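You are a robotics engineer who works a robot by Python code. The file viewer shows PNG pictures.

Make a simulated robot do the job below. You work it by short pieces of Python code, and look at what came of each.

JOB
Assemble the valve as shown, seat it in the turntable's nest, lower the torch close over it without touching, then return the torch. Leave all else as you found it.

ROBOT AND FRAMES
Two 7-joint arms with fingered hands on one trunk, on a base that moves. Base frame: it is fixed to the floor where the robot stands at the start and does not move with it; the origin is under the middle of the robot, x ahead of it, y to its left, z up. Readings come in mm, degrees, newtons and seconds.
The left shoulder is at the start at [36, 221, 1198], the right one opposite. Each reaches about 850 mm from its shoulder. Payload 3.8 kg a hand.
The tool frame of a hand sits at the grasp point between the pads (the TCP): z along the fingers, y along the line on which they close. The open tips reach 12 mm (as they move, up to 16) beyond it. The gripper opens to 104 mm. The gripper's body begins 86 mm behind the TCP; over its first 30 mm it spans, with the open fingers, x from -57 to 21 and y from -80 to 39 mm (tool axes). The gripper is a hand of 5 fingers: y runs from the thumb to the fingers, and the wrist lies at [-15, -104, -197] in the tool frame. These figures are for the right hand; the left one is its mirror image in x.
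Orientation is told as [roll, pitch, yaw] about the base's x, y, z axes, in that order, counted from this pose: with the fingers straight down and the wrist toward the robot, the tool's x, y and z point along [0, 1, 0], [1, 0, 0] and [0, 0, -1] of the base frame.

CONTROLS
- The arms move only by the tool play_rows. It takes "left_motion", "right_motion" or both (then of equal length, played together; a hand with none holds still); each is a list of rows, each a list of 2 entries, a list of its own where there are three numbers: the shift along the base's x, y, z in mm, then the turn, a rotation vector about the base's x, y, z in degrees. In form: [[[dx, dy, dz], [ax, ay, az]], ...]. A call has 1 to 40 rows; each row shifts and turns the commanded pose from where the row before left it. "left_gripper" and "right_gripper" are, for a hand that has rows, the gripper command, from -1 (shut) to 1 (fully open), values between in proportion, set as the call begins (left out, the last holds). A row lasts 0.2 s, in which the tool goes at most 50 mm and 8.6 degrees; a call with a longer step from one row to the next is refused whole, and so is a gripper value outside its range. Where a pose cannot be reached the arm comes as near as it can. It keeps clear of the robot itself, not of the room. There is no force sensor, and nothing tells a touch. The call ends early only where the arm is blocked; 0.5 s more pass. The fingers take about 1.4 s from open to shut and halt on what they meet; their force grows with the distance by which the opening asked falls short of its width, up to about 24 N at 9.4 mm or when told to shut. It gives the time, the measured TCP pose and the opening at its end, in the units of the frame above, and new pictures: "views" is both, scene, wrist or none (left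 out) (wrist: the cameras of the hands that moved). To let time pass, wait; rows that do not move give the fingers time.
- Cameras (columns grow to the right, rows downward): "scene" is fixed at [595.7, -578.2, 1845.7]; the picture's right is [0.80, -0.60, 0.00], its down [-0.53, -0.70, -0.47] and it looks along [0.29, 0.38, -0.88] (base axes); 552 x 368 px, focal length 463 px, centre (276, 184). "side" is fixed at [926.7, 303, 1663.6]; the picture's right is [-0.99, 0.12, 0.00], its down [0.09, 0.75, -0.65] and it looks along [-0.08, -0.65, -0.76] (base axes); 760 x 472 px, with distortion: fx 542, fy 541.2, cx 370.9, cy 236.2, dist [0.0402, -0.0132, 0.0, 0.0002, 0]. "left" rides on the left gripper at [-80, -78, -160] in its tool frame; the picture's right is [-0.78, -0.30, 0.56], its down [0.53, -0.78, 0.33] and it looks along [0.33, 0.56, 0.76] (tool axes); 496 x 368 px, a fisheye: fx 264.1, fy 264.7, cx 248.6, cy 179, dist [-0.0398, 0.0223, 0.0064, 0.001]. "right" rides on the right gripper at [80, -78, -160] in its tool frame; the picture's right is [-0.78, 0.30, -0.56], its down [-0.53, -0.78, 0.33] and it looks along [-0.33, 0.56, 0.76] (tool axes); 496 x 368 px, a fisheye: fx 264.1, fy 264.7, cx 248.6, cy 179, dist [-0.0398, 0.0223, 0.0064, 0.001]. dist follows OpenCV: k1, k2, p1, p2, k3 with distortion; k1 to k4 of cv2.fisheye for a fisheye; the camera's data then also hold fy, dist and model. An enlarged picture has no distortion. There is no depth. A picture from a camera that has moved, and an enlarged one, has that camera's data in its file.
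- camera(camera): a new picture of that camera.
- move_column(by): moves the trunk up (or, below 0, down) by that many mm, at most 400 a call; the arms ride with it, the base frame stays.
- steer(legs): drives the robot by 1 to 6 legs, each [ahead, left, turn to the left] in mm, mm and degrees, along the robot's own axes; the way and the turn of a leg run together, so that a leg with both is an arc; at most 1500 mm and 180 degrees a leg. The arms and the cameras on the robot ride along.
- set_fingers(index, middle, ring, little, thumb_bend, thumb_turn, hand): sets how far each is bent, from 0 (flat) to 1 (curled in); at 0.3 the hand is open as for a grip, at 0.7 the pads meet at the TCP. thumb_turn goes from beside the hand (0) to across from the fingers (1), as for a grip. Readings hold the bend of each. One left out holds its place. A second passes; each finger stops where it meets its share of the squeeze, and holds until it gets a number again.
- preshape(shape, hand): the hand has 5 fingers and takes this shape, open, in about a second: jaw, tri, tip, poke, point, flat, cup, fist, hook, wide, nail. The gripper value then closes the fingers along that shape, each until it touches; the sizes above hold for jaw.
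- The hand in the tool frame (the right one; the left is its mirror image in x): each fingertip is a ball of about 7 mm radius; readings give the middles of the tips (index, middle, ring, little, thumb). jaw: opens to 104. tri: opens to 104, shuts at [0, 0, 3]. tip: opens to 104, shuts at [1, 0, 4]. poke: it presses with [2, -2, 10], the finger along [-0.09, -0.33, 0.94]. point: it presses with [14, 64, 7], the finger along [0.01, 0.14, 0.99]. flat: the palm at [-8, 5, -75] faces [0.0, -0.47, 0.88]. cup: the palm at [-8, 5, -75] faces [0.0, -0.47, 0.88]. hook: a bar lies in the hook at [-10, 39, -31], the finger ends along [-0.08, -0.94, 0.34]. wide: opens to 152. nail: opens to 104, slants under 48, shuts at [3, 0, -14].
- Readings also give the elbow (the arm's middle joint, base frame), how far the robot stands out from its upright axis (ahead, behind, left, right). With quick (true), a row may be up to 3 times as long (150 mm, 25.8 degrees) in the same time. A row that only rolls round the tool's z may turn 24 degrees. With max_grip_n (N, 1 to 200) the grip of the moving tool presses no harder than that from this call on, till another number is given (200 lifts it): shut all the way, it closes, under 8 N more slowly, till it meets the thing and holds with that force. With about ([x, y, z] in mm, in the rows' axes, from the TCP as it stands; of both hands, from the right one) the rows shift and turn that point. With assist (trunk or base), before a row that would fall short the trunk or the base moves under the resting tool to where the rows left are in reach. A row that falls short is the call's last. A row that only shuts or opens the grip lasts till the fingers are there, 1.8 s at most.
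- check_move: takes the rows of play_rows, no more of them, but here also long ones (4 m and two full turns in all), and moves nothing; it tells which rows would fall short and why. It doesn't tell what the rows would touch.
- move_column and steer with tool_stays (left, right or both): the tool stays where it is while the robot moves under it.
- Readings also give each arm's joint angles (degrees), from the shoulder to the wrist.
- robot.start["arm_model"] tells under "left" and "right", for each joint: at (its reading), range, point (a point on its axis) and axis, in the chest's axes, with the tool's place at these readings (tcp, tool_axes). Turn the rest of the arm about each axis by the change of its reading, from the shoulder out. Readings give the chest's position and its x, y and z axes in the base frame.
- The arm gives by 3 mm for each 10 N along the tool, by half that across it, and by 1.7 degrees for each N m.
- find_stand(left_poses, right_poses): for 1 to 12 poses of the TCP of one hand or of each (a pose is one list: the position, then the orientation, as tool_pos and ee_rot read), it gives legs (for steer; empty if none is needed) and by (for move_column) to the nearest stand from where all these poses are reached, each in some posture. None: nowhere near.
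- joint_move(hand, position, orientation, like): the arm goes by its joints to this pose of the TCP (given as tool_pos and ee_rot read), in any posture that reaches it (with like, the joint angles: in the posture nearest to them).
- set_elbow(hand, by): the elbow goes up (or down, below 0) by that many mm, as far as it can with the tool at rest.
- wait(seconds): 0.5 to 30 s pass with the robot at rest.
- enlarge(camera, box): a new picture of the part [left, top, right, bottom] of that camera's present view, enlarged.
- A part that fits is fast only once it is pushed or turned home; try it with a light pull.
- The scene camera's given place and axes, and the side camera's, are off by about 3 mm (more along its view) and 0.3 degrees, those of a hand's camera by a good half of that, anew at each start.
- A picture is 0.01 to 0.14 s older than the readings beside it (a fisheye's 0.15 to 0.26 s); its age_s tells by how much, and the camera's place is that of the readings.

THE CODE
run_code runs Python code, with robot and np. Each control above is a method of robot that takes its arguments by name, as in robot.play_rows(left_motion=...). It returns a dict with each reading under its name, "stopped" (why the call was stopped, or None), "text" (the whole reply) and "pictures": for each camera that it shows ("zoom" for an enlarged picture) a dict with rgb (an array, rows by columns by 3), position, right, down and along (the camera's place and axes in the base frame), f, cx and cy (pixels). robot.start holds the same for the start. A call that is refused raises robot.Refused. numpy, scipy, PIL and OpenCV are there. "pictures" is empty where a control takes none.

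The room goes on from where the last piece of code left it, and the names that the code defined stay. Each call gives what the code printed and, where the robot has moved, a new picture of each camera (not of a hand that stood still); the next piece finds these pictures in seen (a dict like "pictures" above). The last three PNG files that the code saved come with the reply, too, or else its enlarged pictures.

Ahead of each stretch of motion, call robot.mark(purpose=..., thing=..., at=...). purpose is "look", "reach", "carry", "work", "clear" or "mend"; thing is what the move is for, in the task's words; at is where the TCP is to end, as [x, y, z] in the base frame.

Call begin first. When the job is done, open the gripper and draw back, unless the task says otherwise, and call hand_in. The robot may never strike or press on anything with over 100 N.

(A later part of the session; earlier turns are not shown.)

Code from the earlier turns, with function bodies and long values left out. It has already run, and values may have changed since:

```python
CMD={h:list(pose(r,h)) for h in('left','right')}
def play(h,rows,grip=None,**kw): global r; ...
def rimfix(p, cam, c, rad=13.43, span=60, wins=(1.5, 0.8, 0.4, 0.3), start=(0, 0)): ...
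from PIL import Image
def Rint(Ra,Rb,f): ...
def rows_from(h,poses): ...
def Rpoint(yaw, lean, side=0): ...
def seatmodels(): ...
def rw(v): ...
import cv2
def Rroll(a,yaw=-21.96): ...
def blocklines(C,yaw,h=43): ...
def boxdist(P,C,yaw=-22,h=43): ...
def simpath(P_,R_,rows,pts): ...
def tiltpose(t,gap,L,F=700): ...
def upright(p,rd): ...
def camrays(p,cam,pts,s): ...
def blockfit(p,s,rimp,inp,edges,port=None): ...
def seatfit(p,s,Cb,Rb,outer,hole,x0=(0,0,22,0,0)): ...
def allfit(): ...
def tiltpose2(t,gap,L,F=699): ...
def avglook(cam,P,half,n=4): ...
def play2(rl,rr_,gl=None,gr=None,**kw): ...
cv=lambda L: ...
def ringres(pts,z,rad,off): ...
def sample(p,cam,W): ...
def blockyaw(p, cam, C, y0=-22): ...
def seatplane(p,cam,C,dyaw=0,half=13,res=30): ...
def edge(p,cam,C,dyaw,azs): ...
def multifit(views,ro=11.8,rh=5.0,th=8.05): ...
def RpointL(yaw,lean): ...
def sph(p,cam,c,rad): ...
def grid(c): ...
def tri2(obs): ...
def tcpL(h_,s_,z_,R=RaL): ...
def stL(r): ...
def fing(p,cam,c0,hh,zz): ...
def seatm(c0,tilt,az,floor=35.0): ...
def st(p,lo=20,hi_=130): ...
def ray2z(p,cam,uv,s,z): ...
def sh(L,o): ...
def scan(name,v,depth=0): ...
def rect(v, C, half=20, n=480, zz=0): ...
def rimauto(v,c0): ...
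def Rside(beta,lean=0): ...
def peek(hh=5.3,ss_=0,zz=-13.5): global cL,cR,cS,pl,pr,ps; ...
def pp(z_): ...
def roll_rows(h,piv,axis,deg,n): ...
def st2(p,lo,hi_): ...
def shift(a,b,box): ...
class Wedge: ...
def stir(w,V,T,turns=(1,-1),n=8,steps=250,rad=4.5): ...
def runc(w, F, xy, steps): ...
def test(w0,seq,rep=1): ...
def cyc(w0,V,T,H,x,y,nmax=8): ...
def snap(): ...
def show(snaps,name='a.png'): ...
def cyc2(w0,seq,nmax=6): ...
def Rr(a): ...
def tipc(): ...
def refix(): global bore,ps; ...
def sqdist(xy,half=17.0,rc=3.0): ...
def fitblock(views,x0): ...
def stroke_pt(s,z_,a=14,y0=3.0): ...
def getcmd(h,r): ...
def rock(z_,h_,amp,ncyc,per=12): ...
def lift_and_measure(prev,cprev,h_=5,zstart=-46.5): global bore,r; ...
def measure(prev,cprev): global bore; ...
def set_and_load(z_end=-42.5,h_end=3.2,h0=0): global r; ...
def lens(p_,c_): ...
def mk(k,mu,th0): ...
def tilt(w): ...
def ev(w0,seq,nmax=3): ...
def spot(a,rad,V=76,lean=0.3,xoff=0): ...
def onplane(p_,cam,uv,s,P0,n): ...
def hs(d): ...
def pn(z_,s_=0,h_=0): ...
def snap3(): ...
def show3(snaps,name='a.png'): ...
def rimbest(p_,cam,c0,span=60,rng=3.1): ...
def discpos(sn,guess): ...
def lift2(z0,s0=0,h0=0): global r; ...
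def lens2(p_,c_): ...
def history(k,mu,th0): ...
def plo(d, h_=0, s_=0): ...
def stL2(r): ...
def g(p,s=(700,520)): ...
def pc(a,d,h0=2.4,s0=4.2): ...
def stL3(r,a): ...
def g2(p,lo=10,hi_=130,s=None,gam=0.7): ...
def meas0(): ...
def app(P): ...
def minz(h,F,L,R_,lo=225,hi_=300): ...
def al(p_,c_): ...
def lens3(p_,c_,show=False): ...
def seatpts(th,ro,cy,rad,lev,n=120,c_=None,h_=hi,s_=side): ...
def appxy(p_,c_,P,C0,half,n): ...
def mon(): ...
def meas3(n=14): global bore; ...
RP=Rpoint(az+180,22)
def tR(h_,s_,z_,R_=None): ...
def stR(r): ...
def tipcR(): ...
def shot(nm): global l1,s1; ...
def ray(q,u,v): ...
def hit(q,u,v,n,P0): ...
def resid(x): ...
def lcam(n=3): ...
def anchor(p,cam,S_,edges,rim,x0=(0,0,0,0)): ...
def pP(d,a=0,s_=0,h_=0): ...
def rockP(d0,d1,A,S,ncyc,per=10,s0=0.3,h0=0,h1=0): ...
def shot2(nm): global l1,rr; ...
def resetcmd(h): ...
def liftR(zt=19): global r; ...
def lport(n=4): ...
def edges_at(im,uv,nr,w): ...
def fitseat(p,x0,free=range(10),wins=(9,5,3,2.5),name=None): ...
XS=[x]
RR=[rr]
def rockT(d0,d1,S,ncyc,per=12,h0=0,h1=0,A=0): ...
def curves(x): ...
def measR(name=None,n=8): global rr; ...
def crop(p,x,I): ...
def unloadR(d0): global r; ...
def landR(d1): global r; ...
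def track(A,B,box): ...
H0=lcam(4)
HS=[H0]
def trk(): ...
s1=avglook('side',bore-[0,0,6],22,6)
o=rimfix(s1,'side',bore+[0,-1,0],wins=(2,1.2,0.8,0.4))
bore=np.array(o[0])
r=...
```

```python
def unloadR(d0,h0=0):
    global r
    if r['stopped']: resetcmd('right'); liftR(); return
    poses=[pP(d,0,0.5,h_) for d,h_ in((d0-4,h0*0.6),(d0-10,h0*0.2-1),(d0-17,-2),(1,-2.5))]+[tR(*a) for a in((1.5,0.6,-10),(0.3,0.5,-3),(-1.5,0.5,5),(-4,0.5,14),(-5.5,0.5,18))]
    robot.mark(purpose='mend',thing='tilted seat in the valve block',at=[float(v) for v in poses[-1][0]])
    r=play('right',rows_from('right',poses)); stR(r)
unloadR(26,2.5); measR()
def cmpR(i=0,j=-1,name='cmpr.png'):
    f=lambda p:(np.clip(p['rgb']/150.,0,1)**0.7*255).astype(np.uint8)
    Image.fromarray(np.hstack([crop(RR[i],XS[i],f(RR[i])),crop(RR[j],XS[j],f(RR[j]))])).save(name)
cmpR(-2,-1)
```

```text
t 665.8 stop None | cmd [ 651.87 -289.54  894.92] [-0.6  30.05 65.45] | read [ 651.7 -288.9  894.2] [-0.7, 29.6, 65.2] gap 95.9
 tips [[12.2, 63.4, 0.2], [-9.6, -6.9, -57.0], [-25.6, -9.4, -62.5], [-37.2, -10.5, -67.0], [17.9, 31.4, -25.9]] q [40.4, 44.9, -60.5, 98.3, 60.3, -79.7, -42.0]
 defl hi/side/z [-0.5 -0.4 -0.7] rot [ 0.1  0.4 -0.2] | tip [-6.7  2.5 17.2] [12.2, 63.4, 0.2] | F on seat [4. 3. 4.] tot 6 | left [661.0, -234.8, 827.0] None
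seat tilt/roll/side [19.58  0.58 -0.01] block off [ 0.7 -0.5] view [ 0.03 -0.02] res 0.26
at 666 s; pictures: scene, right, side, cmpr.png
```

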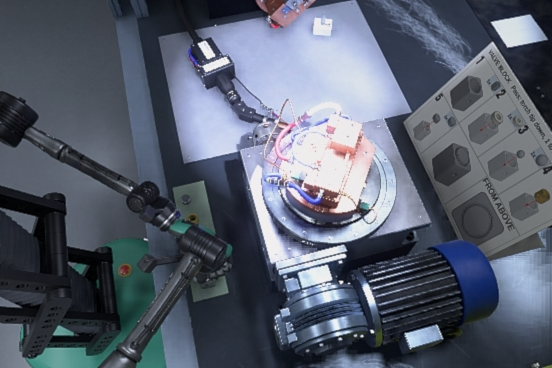

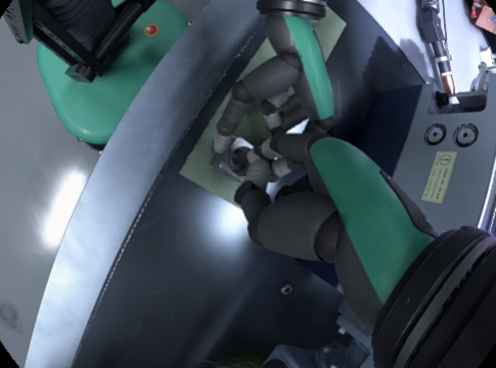

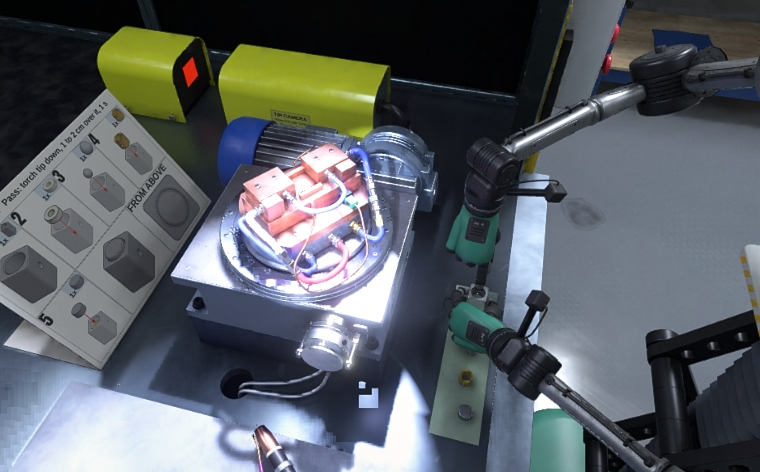

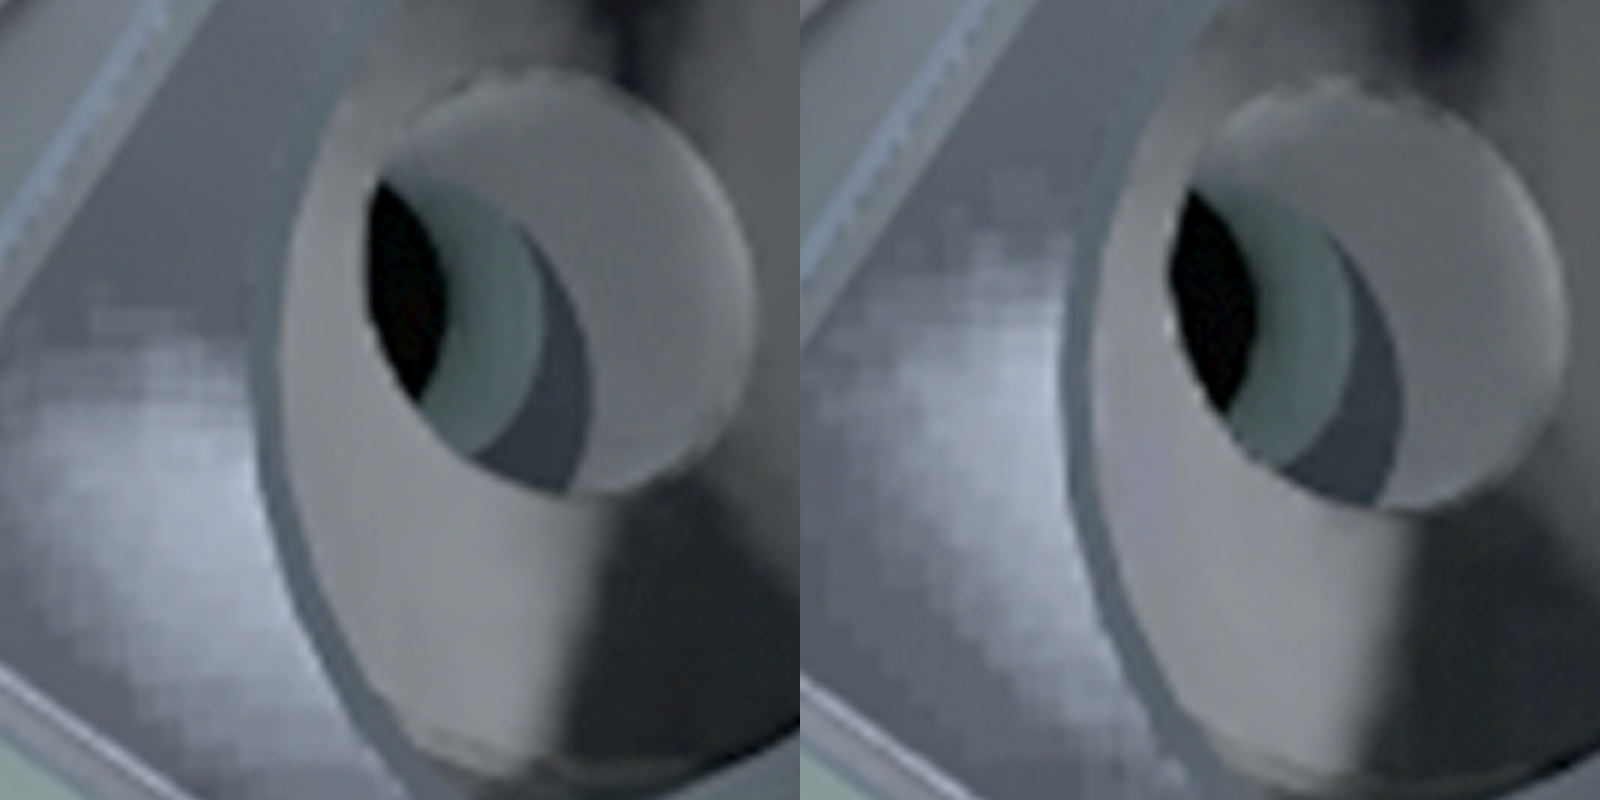

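```python
def fixbore():
    global bore
    s1=avglook('side',bore-[0,0,6],22,6); o=rimfix(s1,'side',bore,wins=(2,1.2,0.8,0.4)); print('bore',o[0],round(o[1],3))
    if o[1]<0.06: bore=np.array(o[0])
fixbore()
def pulses(n,dp=26.5,S=14,dl=6,h_=2.5):
    out=[]
    for k in range(n):
        sg=1 if k%2==0 else -1
        for d,s_ in((17,2),(dp-1,7),(dp,S),(dp,S*0.8),(dp,-2),(dp,-S*0.9),(dp-1,-S),(17,-7),(dl+2,-2),(dl,0)):
            out.append(pP(d,0,sg*s_,h_*d/dp))
    return out
def approach():
    Rc=CMD['right'][1].copy()
    return [tR(*a,Rint(Rc,RP,f)) for a,f in(((-3.5,0,13),0.5),((-1.2,-0.2,5),1),((0.8,-0.3,-3),1),((2.5,-0.3,-9),1),((3.6,-0.3,-13),1))]+[pP(1),pP(7)]
robot.mark(purpose='mend',thing='tilted seat in the valve block',at=[float(v) for v in pP(26)[0]])
r=play('right',rows_from('right',approach()+pulses(3))); stR(r)
if not r['stopped']:
    r=play('right',rows_from('right',pulses(4))); stR(r)
shot2('p8.png')
```

```text
bore [ 658.5  -239.49  845.34] 0.026
t 673.6 stop None | cmd [ 646.16 -300.46  858.21] [-0.6  32.36 65.45] | read [ 648.4 -298.9  860.1] [-0.4, 31.1, 65.6] gap 0.0
 tips [[13.6, 64.1, -0.4], [-9.6, -6.9, -57.0], [-25.6, -9.4, -62.5], [-37.2, -10.5, -67.0], [17.9, 31.4, -25.9]] q [39.3, 43.7, -62.9, 93.7, 58.2, -76.4, -44.1]
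 defl hi/side/z [-2.4  1.4  1.9] rot [-0.2  1.3  0. ] | tip [  3.2   1.7 -18.1] [13.6, 64.1, -0.4] | F on seat [11. -9. -5.] tot 15 | left [660.8, -234.8, 827.0] None
t 682.1 stop None | cmd [ 646.16 -300.46  858.21] [-0.6  32.36 65.45] | read [ 647.1 -297.1  858.9] [-0.4, 31.1, 65.7] gap 0.0
 tips [[11.1, 63.8, 0.4], [-9.6, -6.9, -57.0], [-25.6, -9.4, -62.5], [-37.2, -10.5, -67.0], [17.9, 31.4, -25.9]] q [39.3, 43.8, -63.0, 93.9, 58.3, -76.4, -44.1]
 defl hi/side/z [-3.4 -0.5  0.7] rot [-0.2  1.3  0.1] | tip [  2.8   2.2 -19.8] [11.1, 63.8, 0.4] | F on seat [19.  4.  2.] tot 19 | left [660.8, -234.3, 828.6] None
at 682 s; pictures: scene, right, side, p8.png
```

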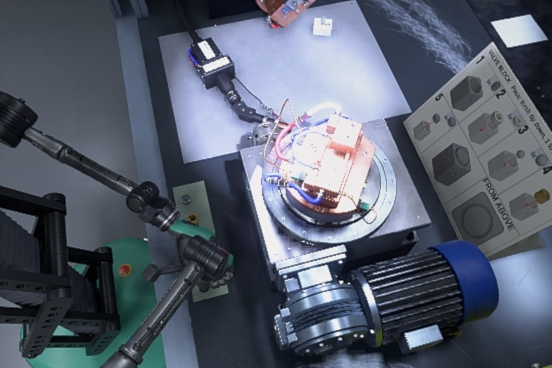

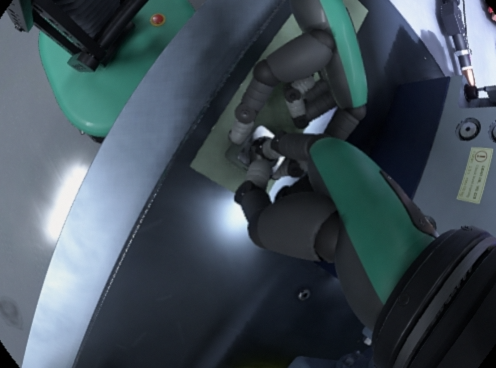

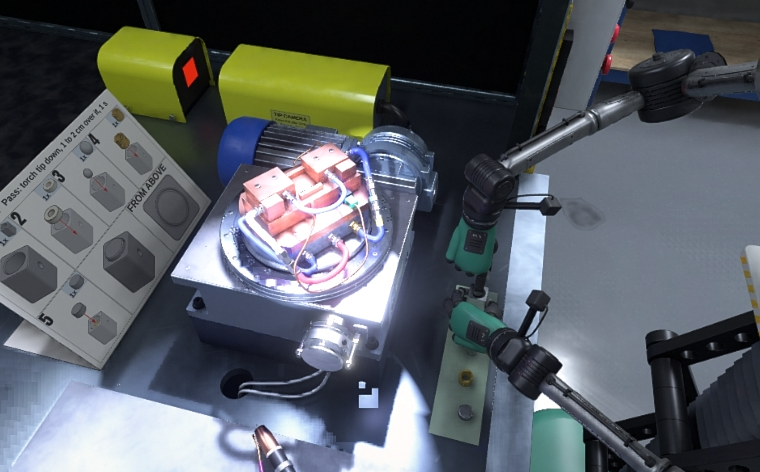

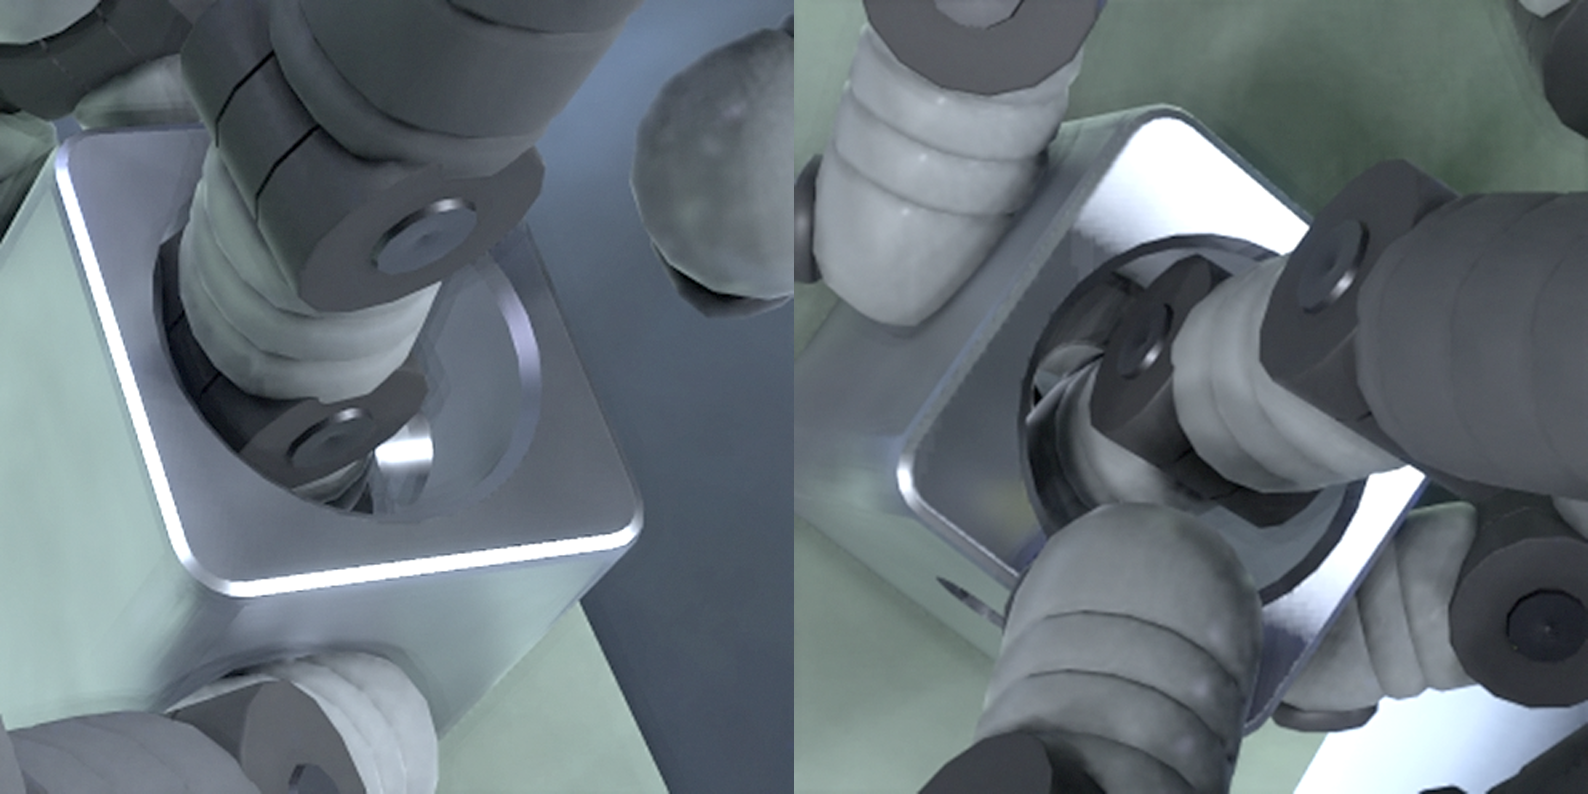

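```python
def outR():
    global r
    poses=[pP(0,0,0.3,-1.5)]+[tR(*a) for a in((1.8,0.5,-10),(0.3,0.5,-3),(-1.5,0.5,5),(-4,0.5,14),(-5.5,0.5,18))]
    robot.mark(purpose='mend',thing='tilted seat in the valve block',at=[float(v) for v in poses[-1][0]])
    r=play('right',rows_from('right',poses)); stR(r)
outR(); measR(); cmpR(-2,-1)
l1=lcam(4); Image.fromarray(g2(l1,0,170,2.4)).save('l3.png')
```

```text
t 683.6 stop None | cmd [ 651.78 -290.06  894.92] [-0.6  30.05 65.45] | read [ 652.4 -289.3  894.2] [-0.6, 29.6, 65.5] gap 95.9
 tips [[13.8, 62.2, -0.2], [-9.6, -6.9, -57.0], [-25.6, -9.4, -62.5], [-37.2, -10.5, -67.0], [17.9, 31.4, -25.9]] q [40.8, 45.1, -60.9, 98.3, 60.7, -79.5, -42.3]
 defl hi/side/z [-0.9  0.3 -0.7] rot [0.  0.4 0. ] | tip [-6.3  1.3 18.2] [13.8, 62.2, -0.2] | F on seat [ 7. -2.  4.] tot 8 | left [661.0, -234.4, 828.5] None
seat tilt/roll/side [19.25  0.69  0.01] block off [2.1 0.9] view [ 0.05 -0.03] res 0.2
at 684 s; pictures: scene, right, side, cmpr.png, l3.png
```

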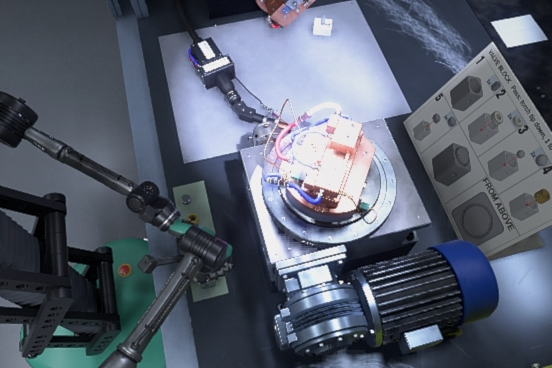

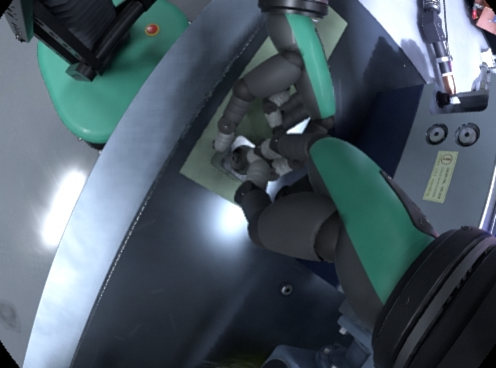

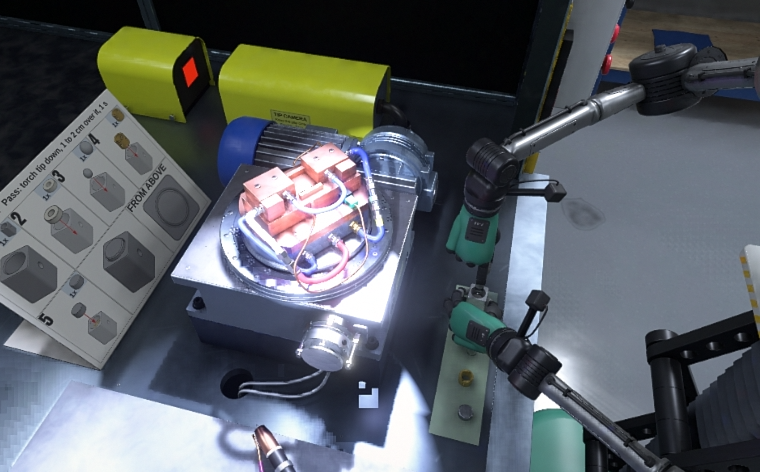

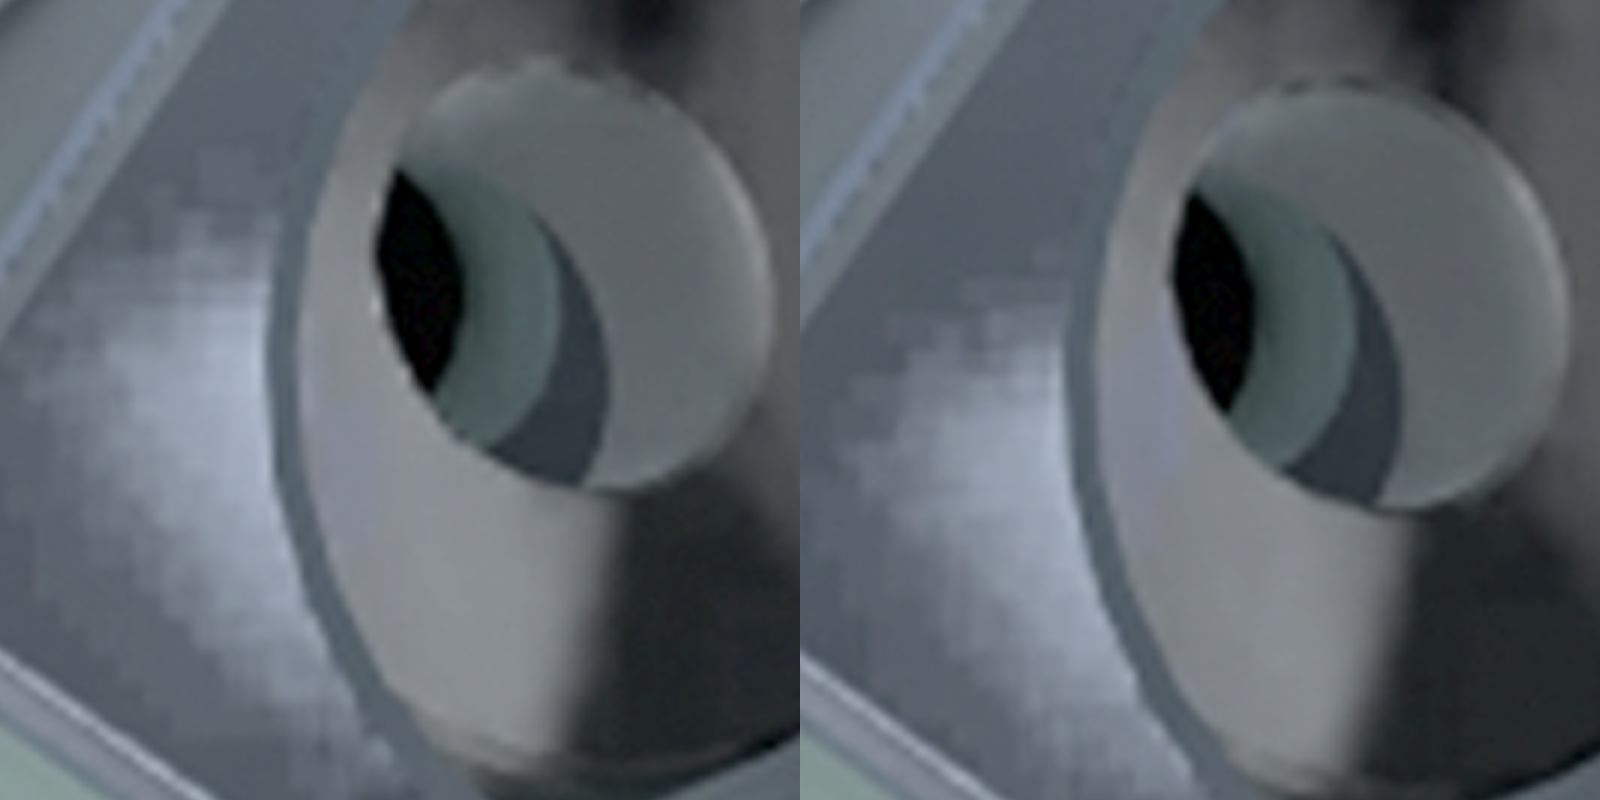

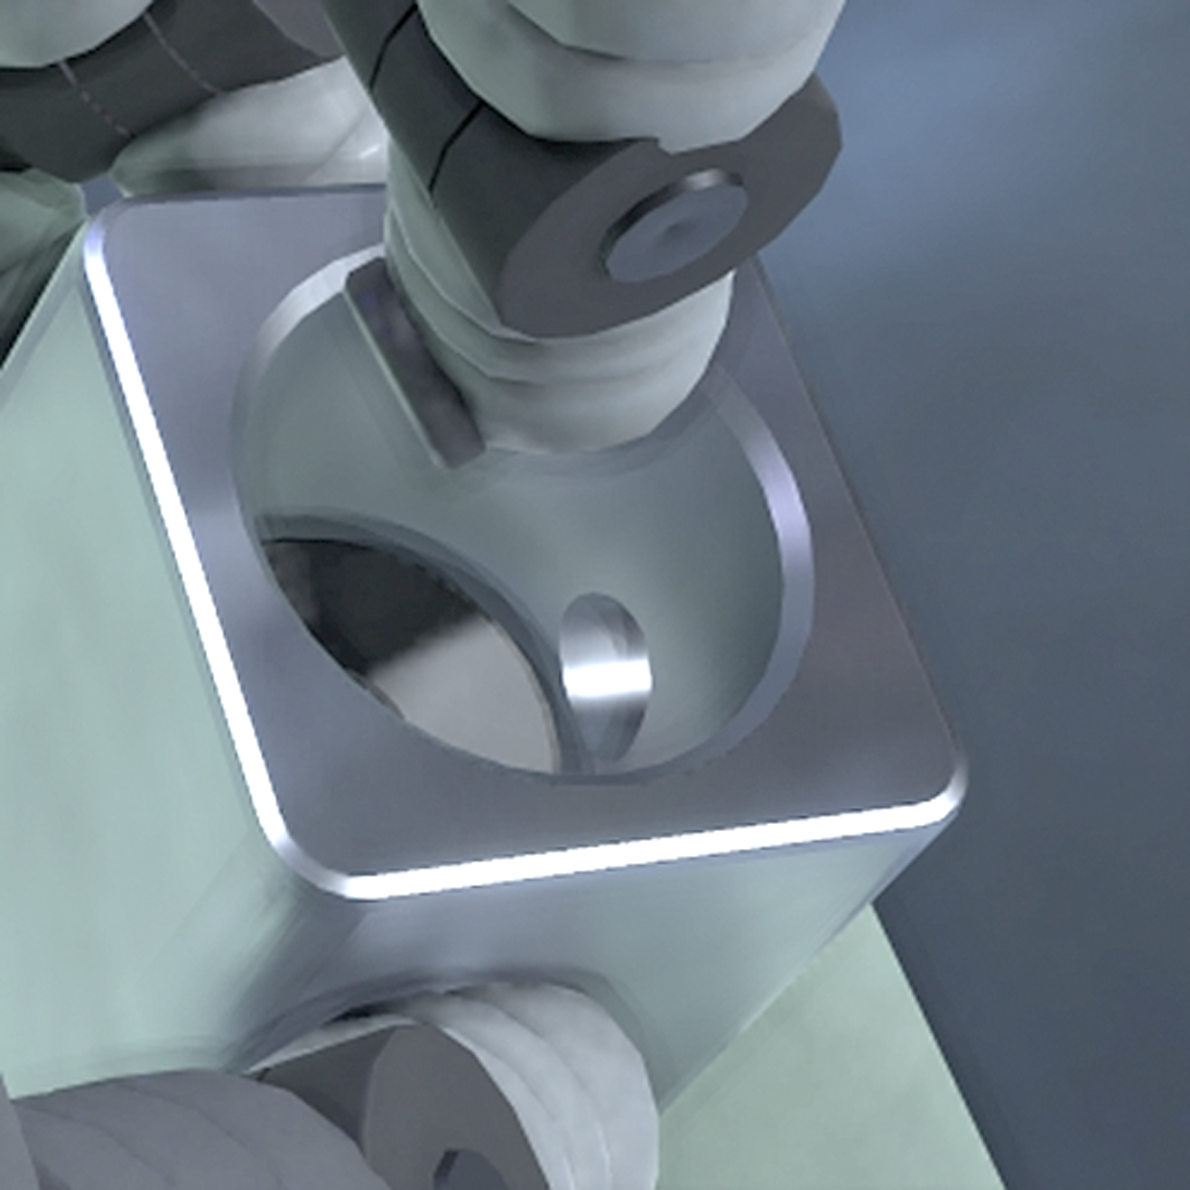

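```python
import time
fixbore()
T0=np.array([6.8,-0.3,-14.8])
def approach():
    Rc=CMD['right'][1].copy()
    return [tR(*a,Rint(Rc,RP,f)) for a,f in(((-3.5,0,13),0.5),((-1.0,-0.2,5),1),((1.4,-0.3,-3),1),((3.8,-0.3,-9),1),((5.6,-0.3,-12.5),1))]+[pP(1),pP(7)]
robot.mark(purpose='mend',thing='tilted seat in the valve block',at=[float(v) for v in pP(20)[0]])
r=play('right',rows_from('right',approach())); stR(r)
shot2('a1.png')
```

```text
bore [ 658.38 -239.5   845.34] 0.04
t 685.4 stop None | cmd [ 645.39 -301.9   858.14] [-0.6  32.74 65.45] | read [ 648.1 -296.3  861.8] [-0.6, 31.3, 65.5] gap 95.9
 tips [[13.4, 62.0, -0.1], [-9.6, -6.9, -57.0], [-25.6, -9.4, -62.5], [-37.2, -10.5, -67.0], [17.9, 31.4, -25.9]] q [39.1, 43.9, -62.6, 94.3, 57.8, -76.7, -43.7]
 defl hi/side/z [-6.2  0.1  3.7] rot [0.  1.4 0. ] | tip [  3.    0.8 -15.8] [13.4, 62.0, -0.1] | F on seat [30. -1. -6.] tot 31 | left [660.9, -234.3, 828.5] None
at 685 s; pictures: scene, right, side, a1.png
```

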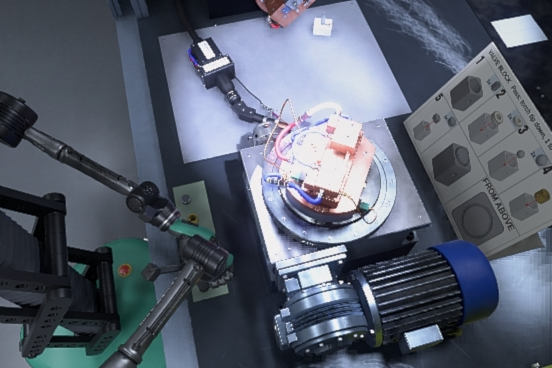

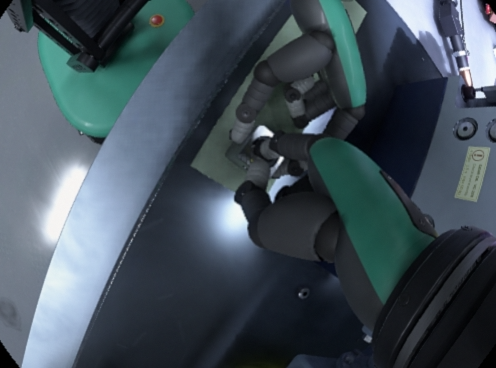

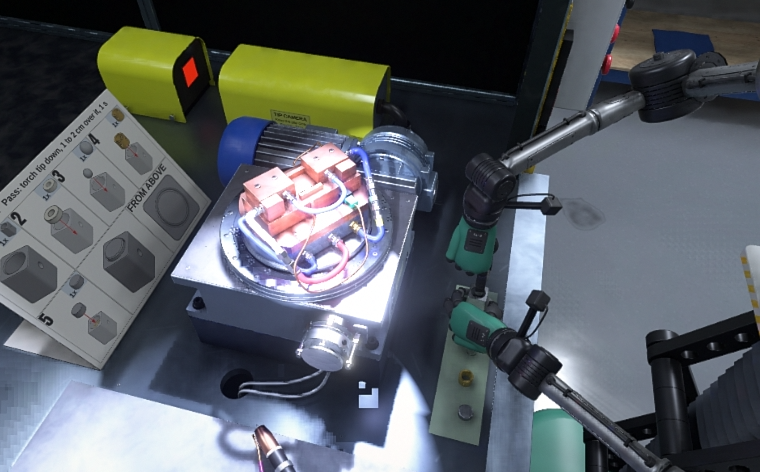

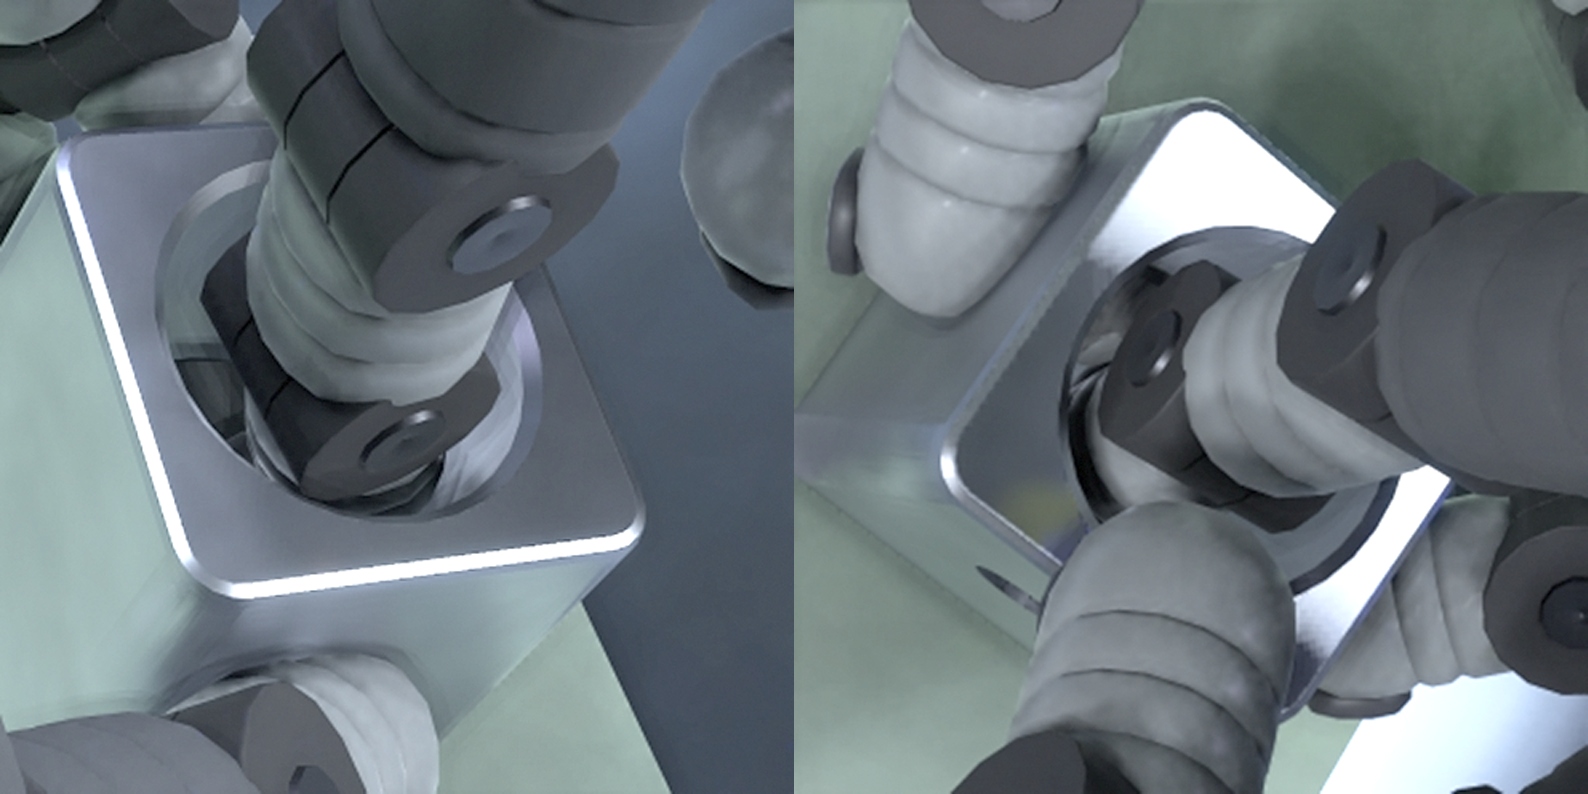

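```python
T0=np.array([5.3,-0.3,-15.3])
robot.mark(purpose='mend',thing='tilted seat in the valve block',at=[float(v) for v in pP(20)[0]])
for k in range(2):
    r=play('right',rows_from('right',pulses(4))); stR(r)
    if r['stopped']: break
shot2('a2.png')
```

```text
t 693.8 stop None | cmd [ 645.83 -300.92  858.21] [-0.6  32.36 65.45] | read [ 647.7 -298.6  859. ] [-0.2, 30.8, 65.7] gap 95.9
 tips [[12.2, 64.3, -1.4], [-10.0, -6.7, -57.6], [-25.6, -9.4, -62.5], [-37.2, -10.5, -67.0], [17.9, 31.4, -25.9]] q [38.8, 43.9, -62.4, 94.0, 58.3, -76.2, -44.3]
 defl hi/side/z [-2.9  0.7  0.8] rot [-0.3  1.6  0. ] | tip [  2.3   2.4 -18.1] [12.2, 64.3, -1.4] | F on seat [16. -5.  1.] tot 16 | left [660.9, -234.2, 828.3] None
t 702.3 stop None | cmd [ 645.83 -300.92  858.21] [-0.6  32.36 65.45] | read [ 647.5 -297.5  859.5] [-0.2, 30.8, 66.0] gap 95.9
 tips [[10.6, 62.8, -0.4], [-10.0, -6.7, -57.6], [-25.6, -9.4, -62.5], [-37.2, -10.5, -67.0], [17.9, 31.4, -25.9]] q [38.8, 43.8, -62.5, 93.8, 58.4, -76.3, -44.4]
 defl hi/side/z [-3.8  0.1  1.3] rot [-0.3  1.6  0.3] | tip [  3.3   3.1 -17.7] [10.6, 62.8, -0.4] | F on seat [20. -1.  0.] tot 20 | left [661.2, -234.3, 828.3] None
at 702 s; pictures: scene, right, side, a2.png
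```

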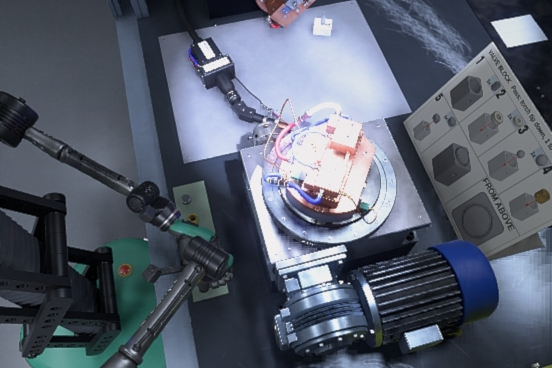

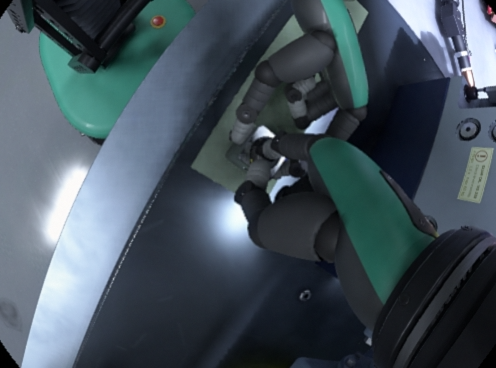

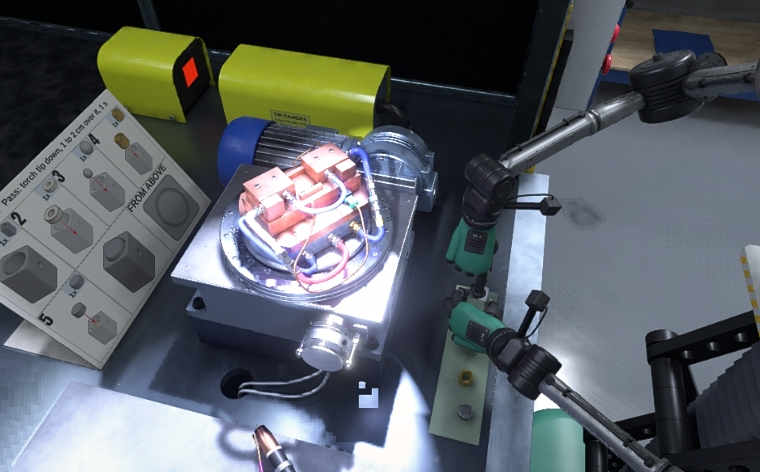

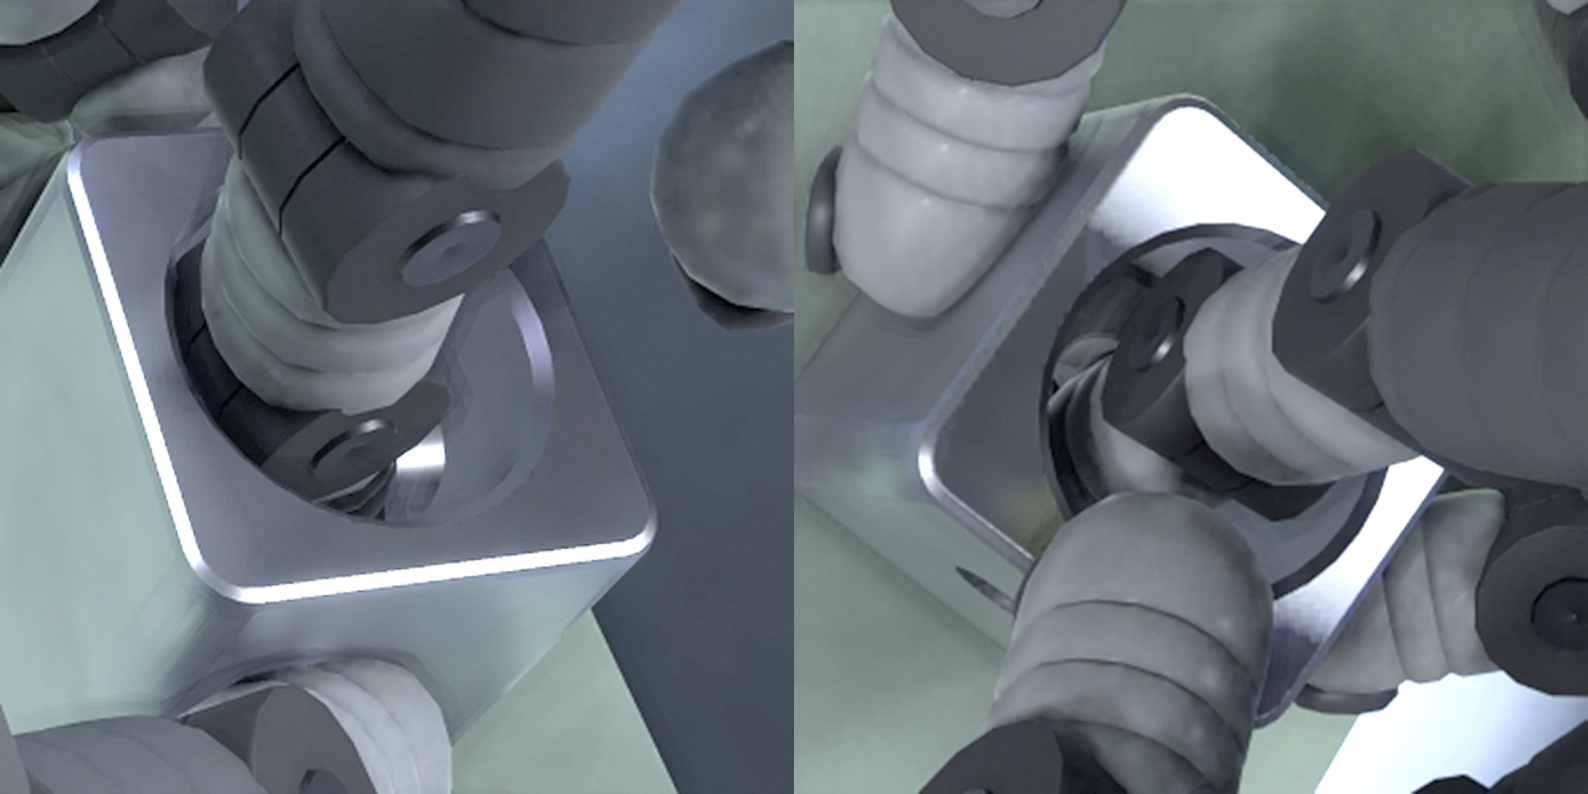

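```python
outR(); x=measR('m1.png')
```

```text
t 703.8 stop None | cmd [ 651.66 -290.06  894.92] [-0.6  30.05 65.45] | read [ 649.6 -289.2  892.8] [-0.5, 29.8, 65.4] gap 95.9
 tips [[12.6, 62.2, -0.3], [-10.0, -6.7, -57.6], [-25.6, -9.4, -62.5], [-37.2, -10.5, -67.0], [17.9, 31.4, -25.9]] q [40.4, 45.0, -60.7, 98.6, 60.1, -79.8, -41.8]
 defl hi/side/z [ 0.1 -2.2 -2.1] rot [-0.1  0.2 -0.1] | tip [-5.2  0.1 16.7] [12.6, 62.2, -0.3] | F on seat [ 3. 15.  9.] tot 17 | left [661.4, -234.5, 828.3] None
seat tilt/roll/side [18.87  0.42 -0.  ] block off [ 0.8 -0.3] view [ 0.12 -0.03] res 0.22
at 704 s; pictures: scene, right, side, m1.png
```

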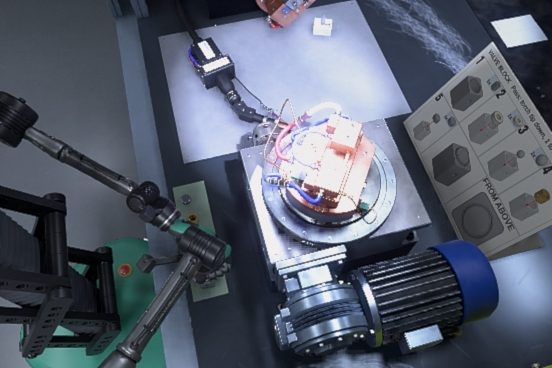

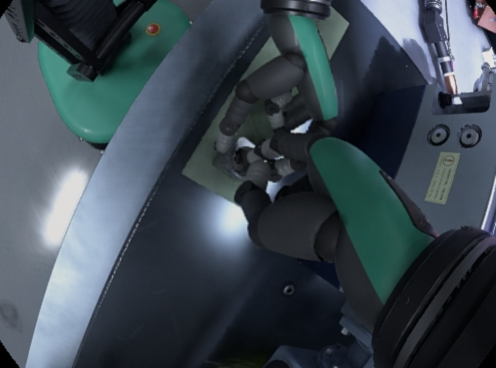

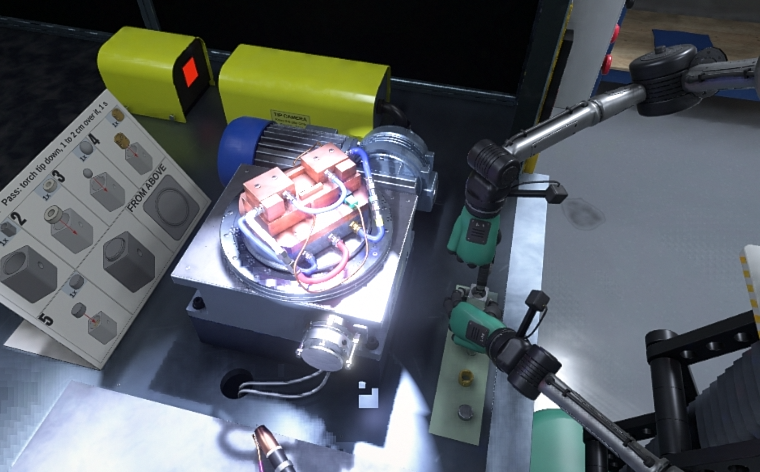

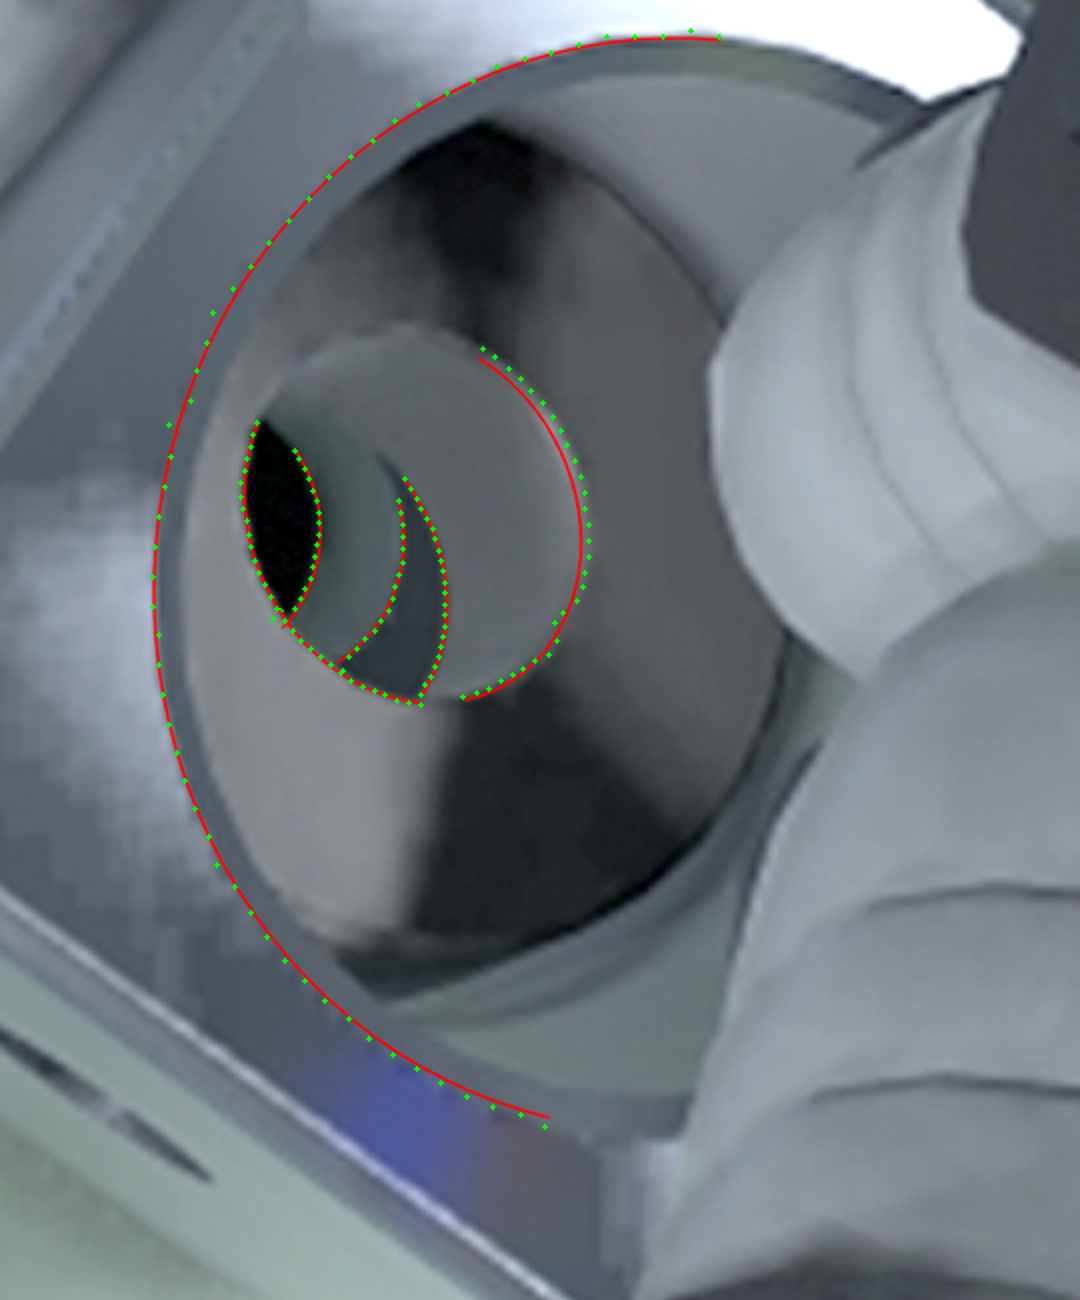

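```python
fixbore()
T0=np.array([5.0,-0.3,-15.5])
landR(24)
if not r['stopped']:
    r=play('right',rows_from('right',rockT(24,26,16,6,per=6,h0=0,h1=2))); stR(r)
for k in range(2):
    if r['stopped']: break
    poses=[pP(26,0,-16*np.sin(2*np.pi*k_/6),2) for k_ in range(1,37)]
    r=play('right',rows_from('right',poses)); stR(r)
shot2('a3.png')
```

```text
bore [ 657.91 -239.51  845.34] 0.039
t 706.7 stop None | cmd [ 644.55 -302.71  846.81] [-0.61 38.51 65.45] | read [ 650.5 -292.5  861.3] [0.2, 33.3, 65.6] gap 0.3
 tips [[14.7, 58.1, 2.4], [-10.0, -6.7, -57.6], [-25.6, -9.4, -62.5], [-37.2, -10.5, -67.0], [17.9, 31.4, -25.9]] q [41.0, 41.6, -64.6, 92.3, 57.1, -78.3, -42.3]
 defl hi/side/z [-11.8   1.2  14.5] rot [-0.7  5.2 -0.3] | tip [  4.    0.4 -17.9] [14.7, 58.1, 2.4] | F on seat [ 44.  -8. -45.] tot 64 | left [660.7, -233.8, 828.5] None
t 714.4 stop None | cmd [ 643.41 -305.22  844.95] [-0.61 38.51 65.45] | read [ 648.3 -294.5  858.9] [-0.5, 33.3, 65.6] gap 95.9
 tips [[12.6, 61.0, 0.7], [-10.0, -6.7, -57.6], [-25.6, -9.4, -62.5], [-37.2, -10.5, -67.0], [17.9, 31.4, -25.9]] q [40.5, 42.2, -64.6, 92.9, 56.6, -77.7, -42.5]
 defl hi/side/z [-11.8   0.   13.9] rot [-0.1  5.2  0.1] | tip [  3.5   1.4 -20.6] [12.6, 61.0, 0.7] | F on seat [ 45.  -1. -42.] tot 62 | left [660.8, -234.2, 829.1] None
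t 722.1 stop None | cmd [ 643.41 -305.22  844.95] [-0.61 38.51 65.45] | read [ 649.2 -297.5  859.1] [-0.4, 32.8, 65.7] gap 0.0
 tips [[14.1, 65.2, -0.9], [-10.0, -6.7, -57.6], [-25.6, -9.4, -62.5], [-37.2, -10.5, -67.0], [17.9, 31.4, -25.9]] q [40.3, 42.6, -64.2, 92.6, 57.1, -77.2, -43.3]
 defl hi/side/z [-9.4  2.1 14.1] rot [-0.2  5.7  0.1] | tip [  1.2   1.8 -20.9] [14.1, 65.2, -0.9] | F on seat [ 32. -14. -47.] tot 59 | left [661.3, -234.1, 829.2] None
t 729.8 stop None | cmd [ 643.41 -305.22  844.95] [-0.61 38.51 65.45] | read [ 649.4 -296.1  860.5] [-0.5, 33.5, 65.6] gap 95.9
 tips [[14.6, 63.0, 0.2], [-10.0, -6.7, -57.6], [-25.6, -9.4, -62.5], [-37.2, -10.5, -67.0], [17.9, 31.4, -25.9]] q [40.4, 42.1, -64.3, 92.7, 56.4, -77.9, -42.7]
 defl hi/side/z [-10.8   1.7  15.5] rot [-0.1  5.   0.1] | tip [  2.7   1.  -19.9] [14.6, 63.0, 0.2] | F on seat [ 37. -12. -51.] tot 64 | left [660.5, -233.5, 828.8] None
at 730 s; pictures: scene, right, side, a3.png
```

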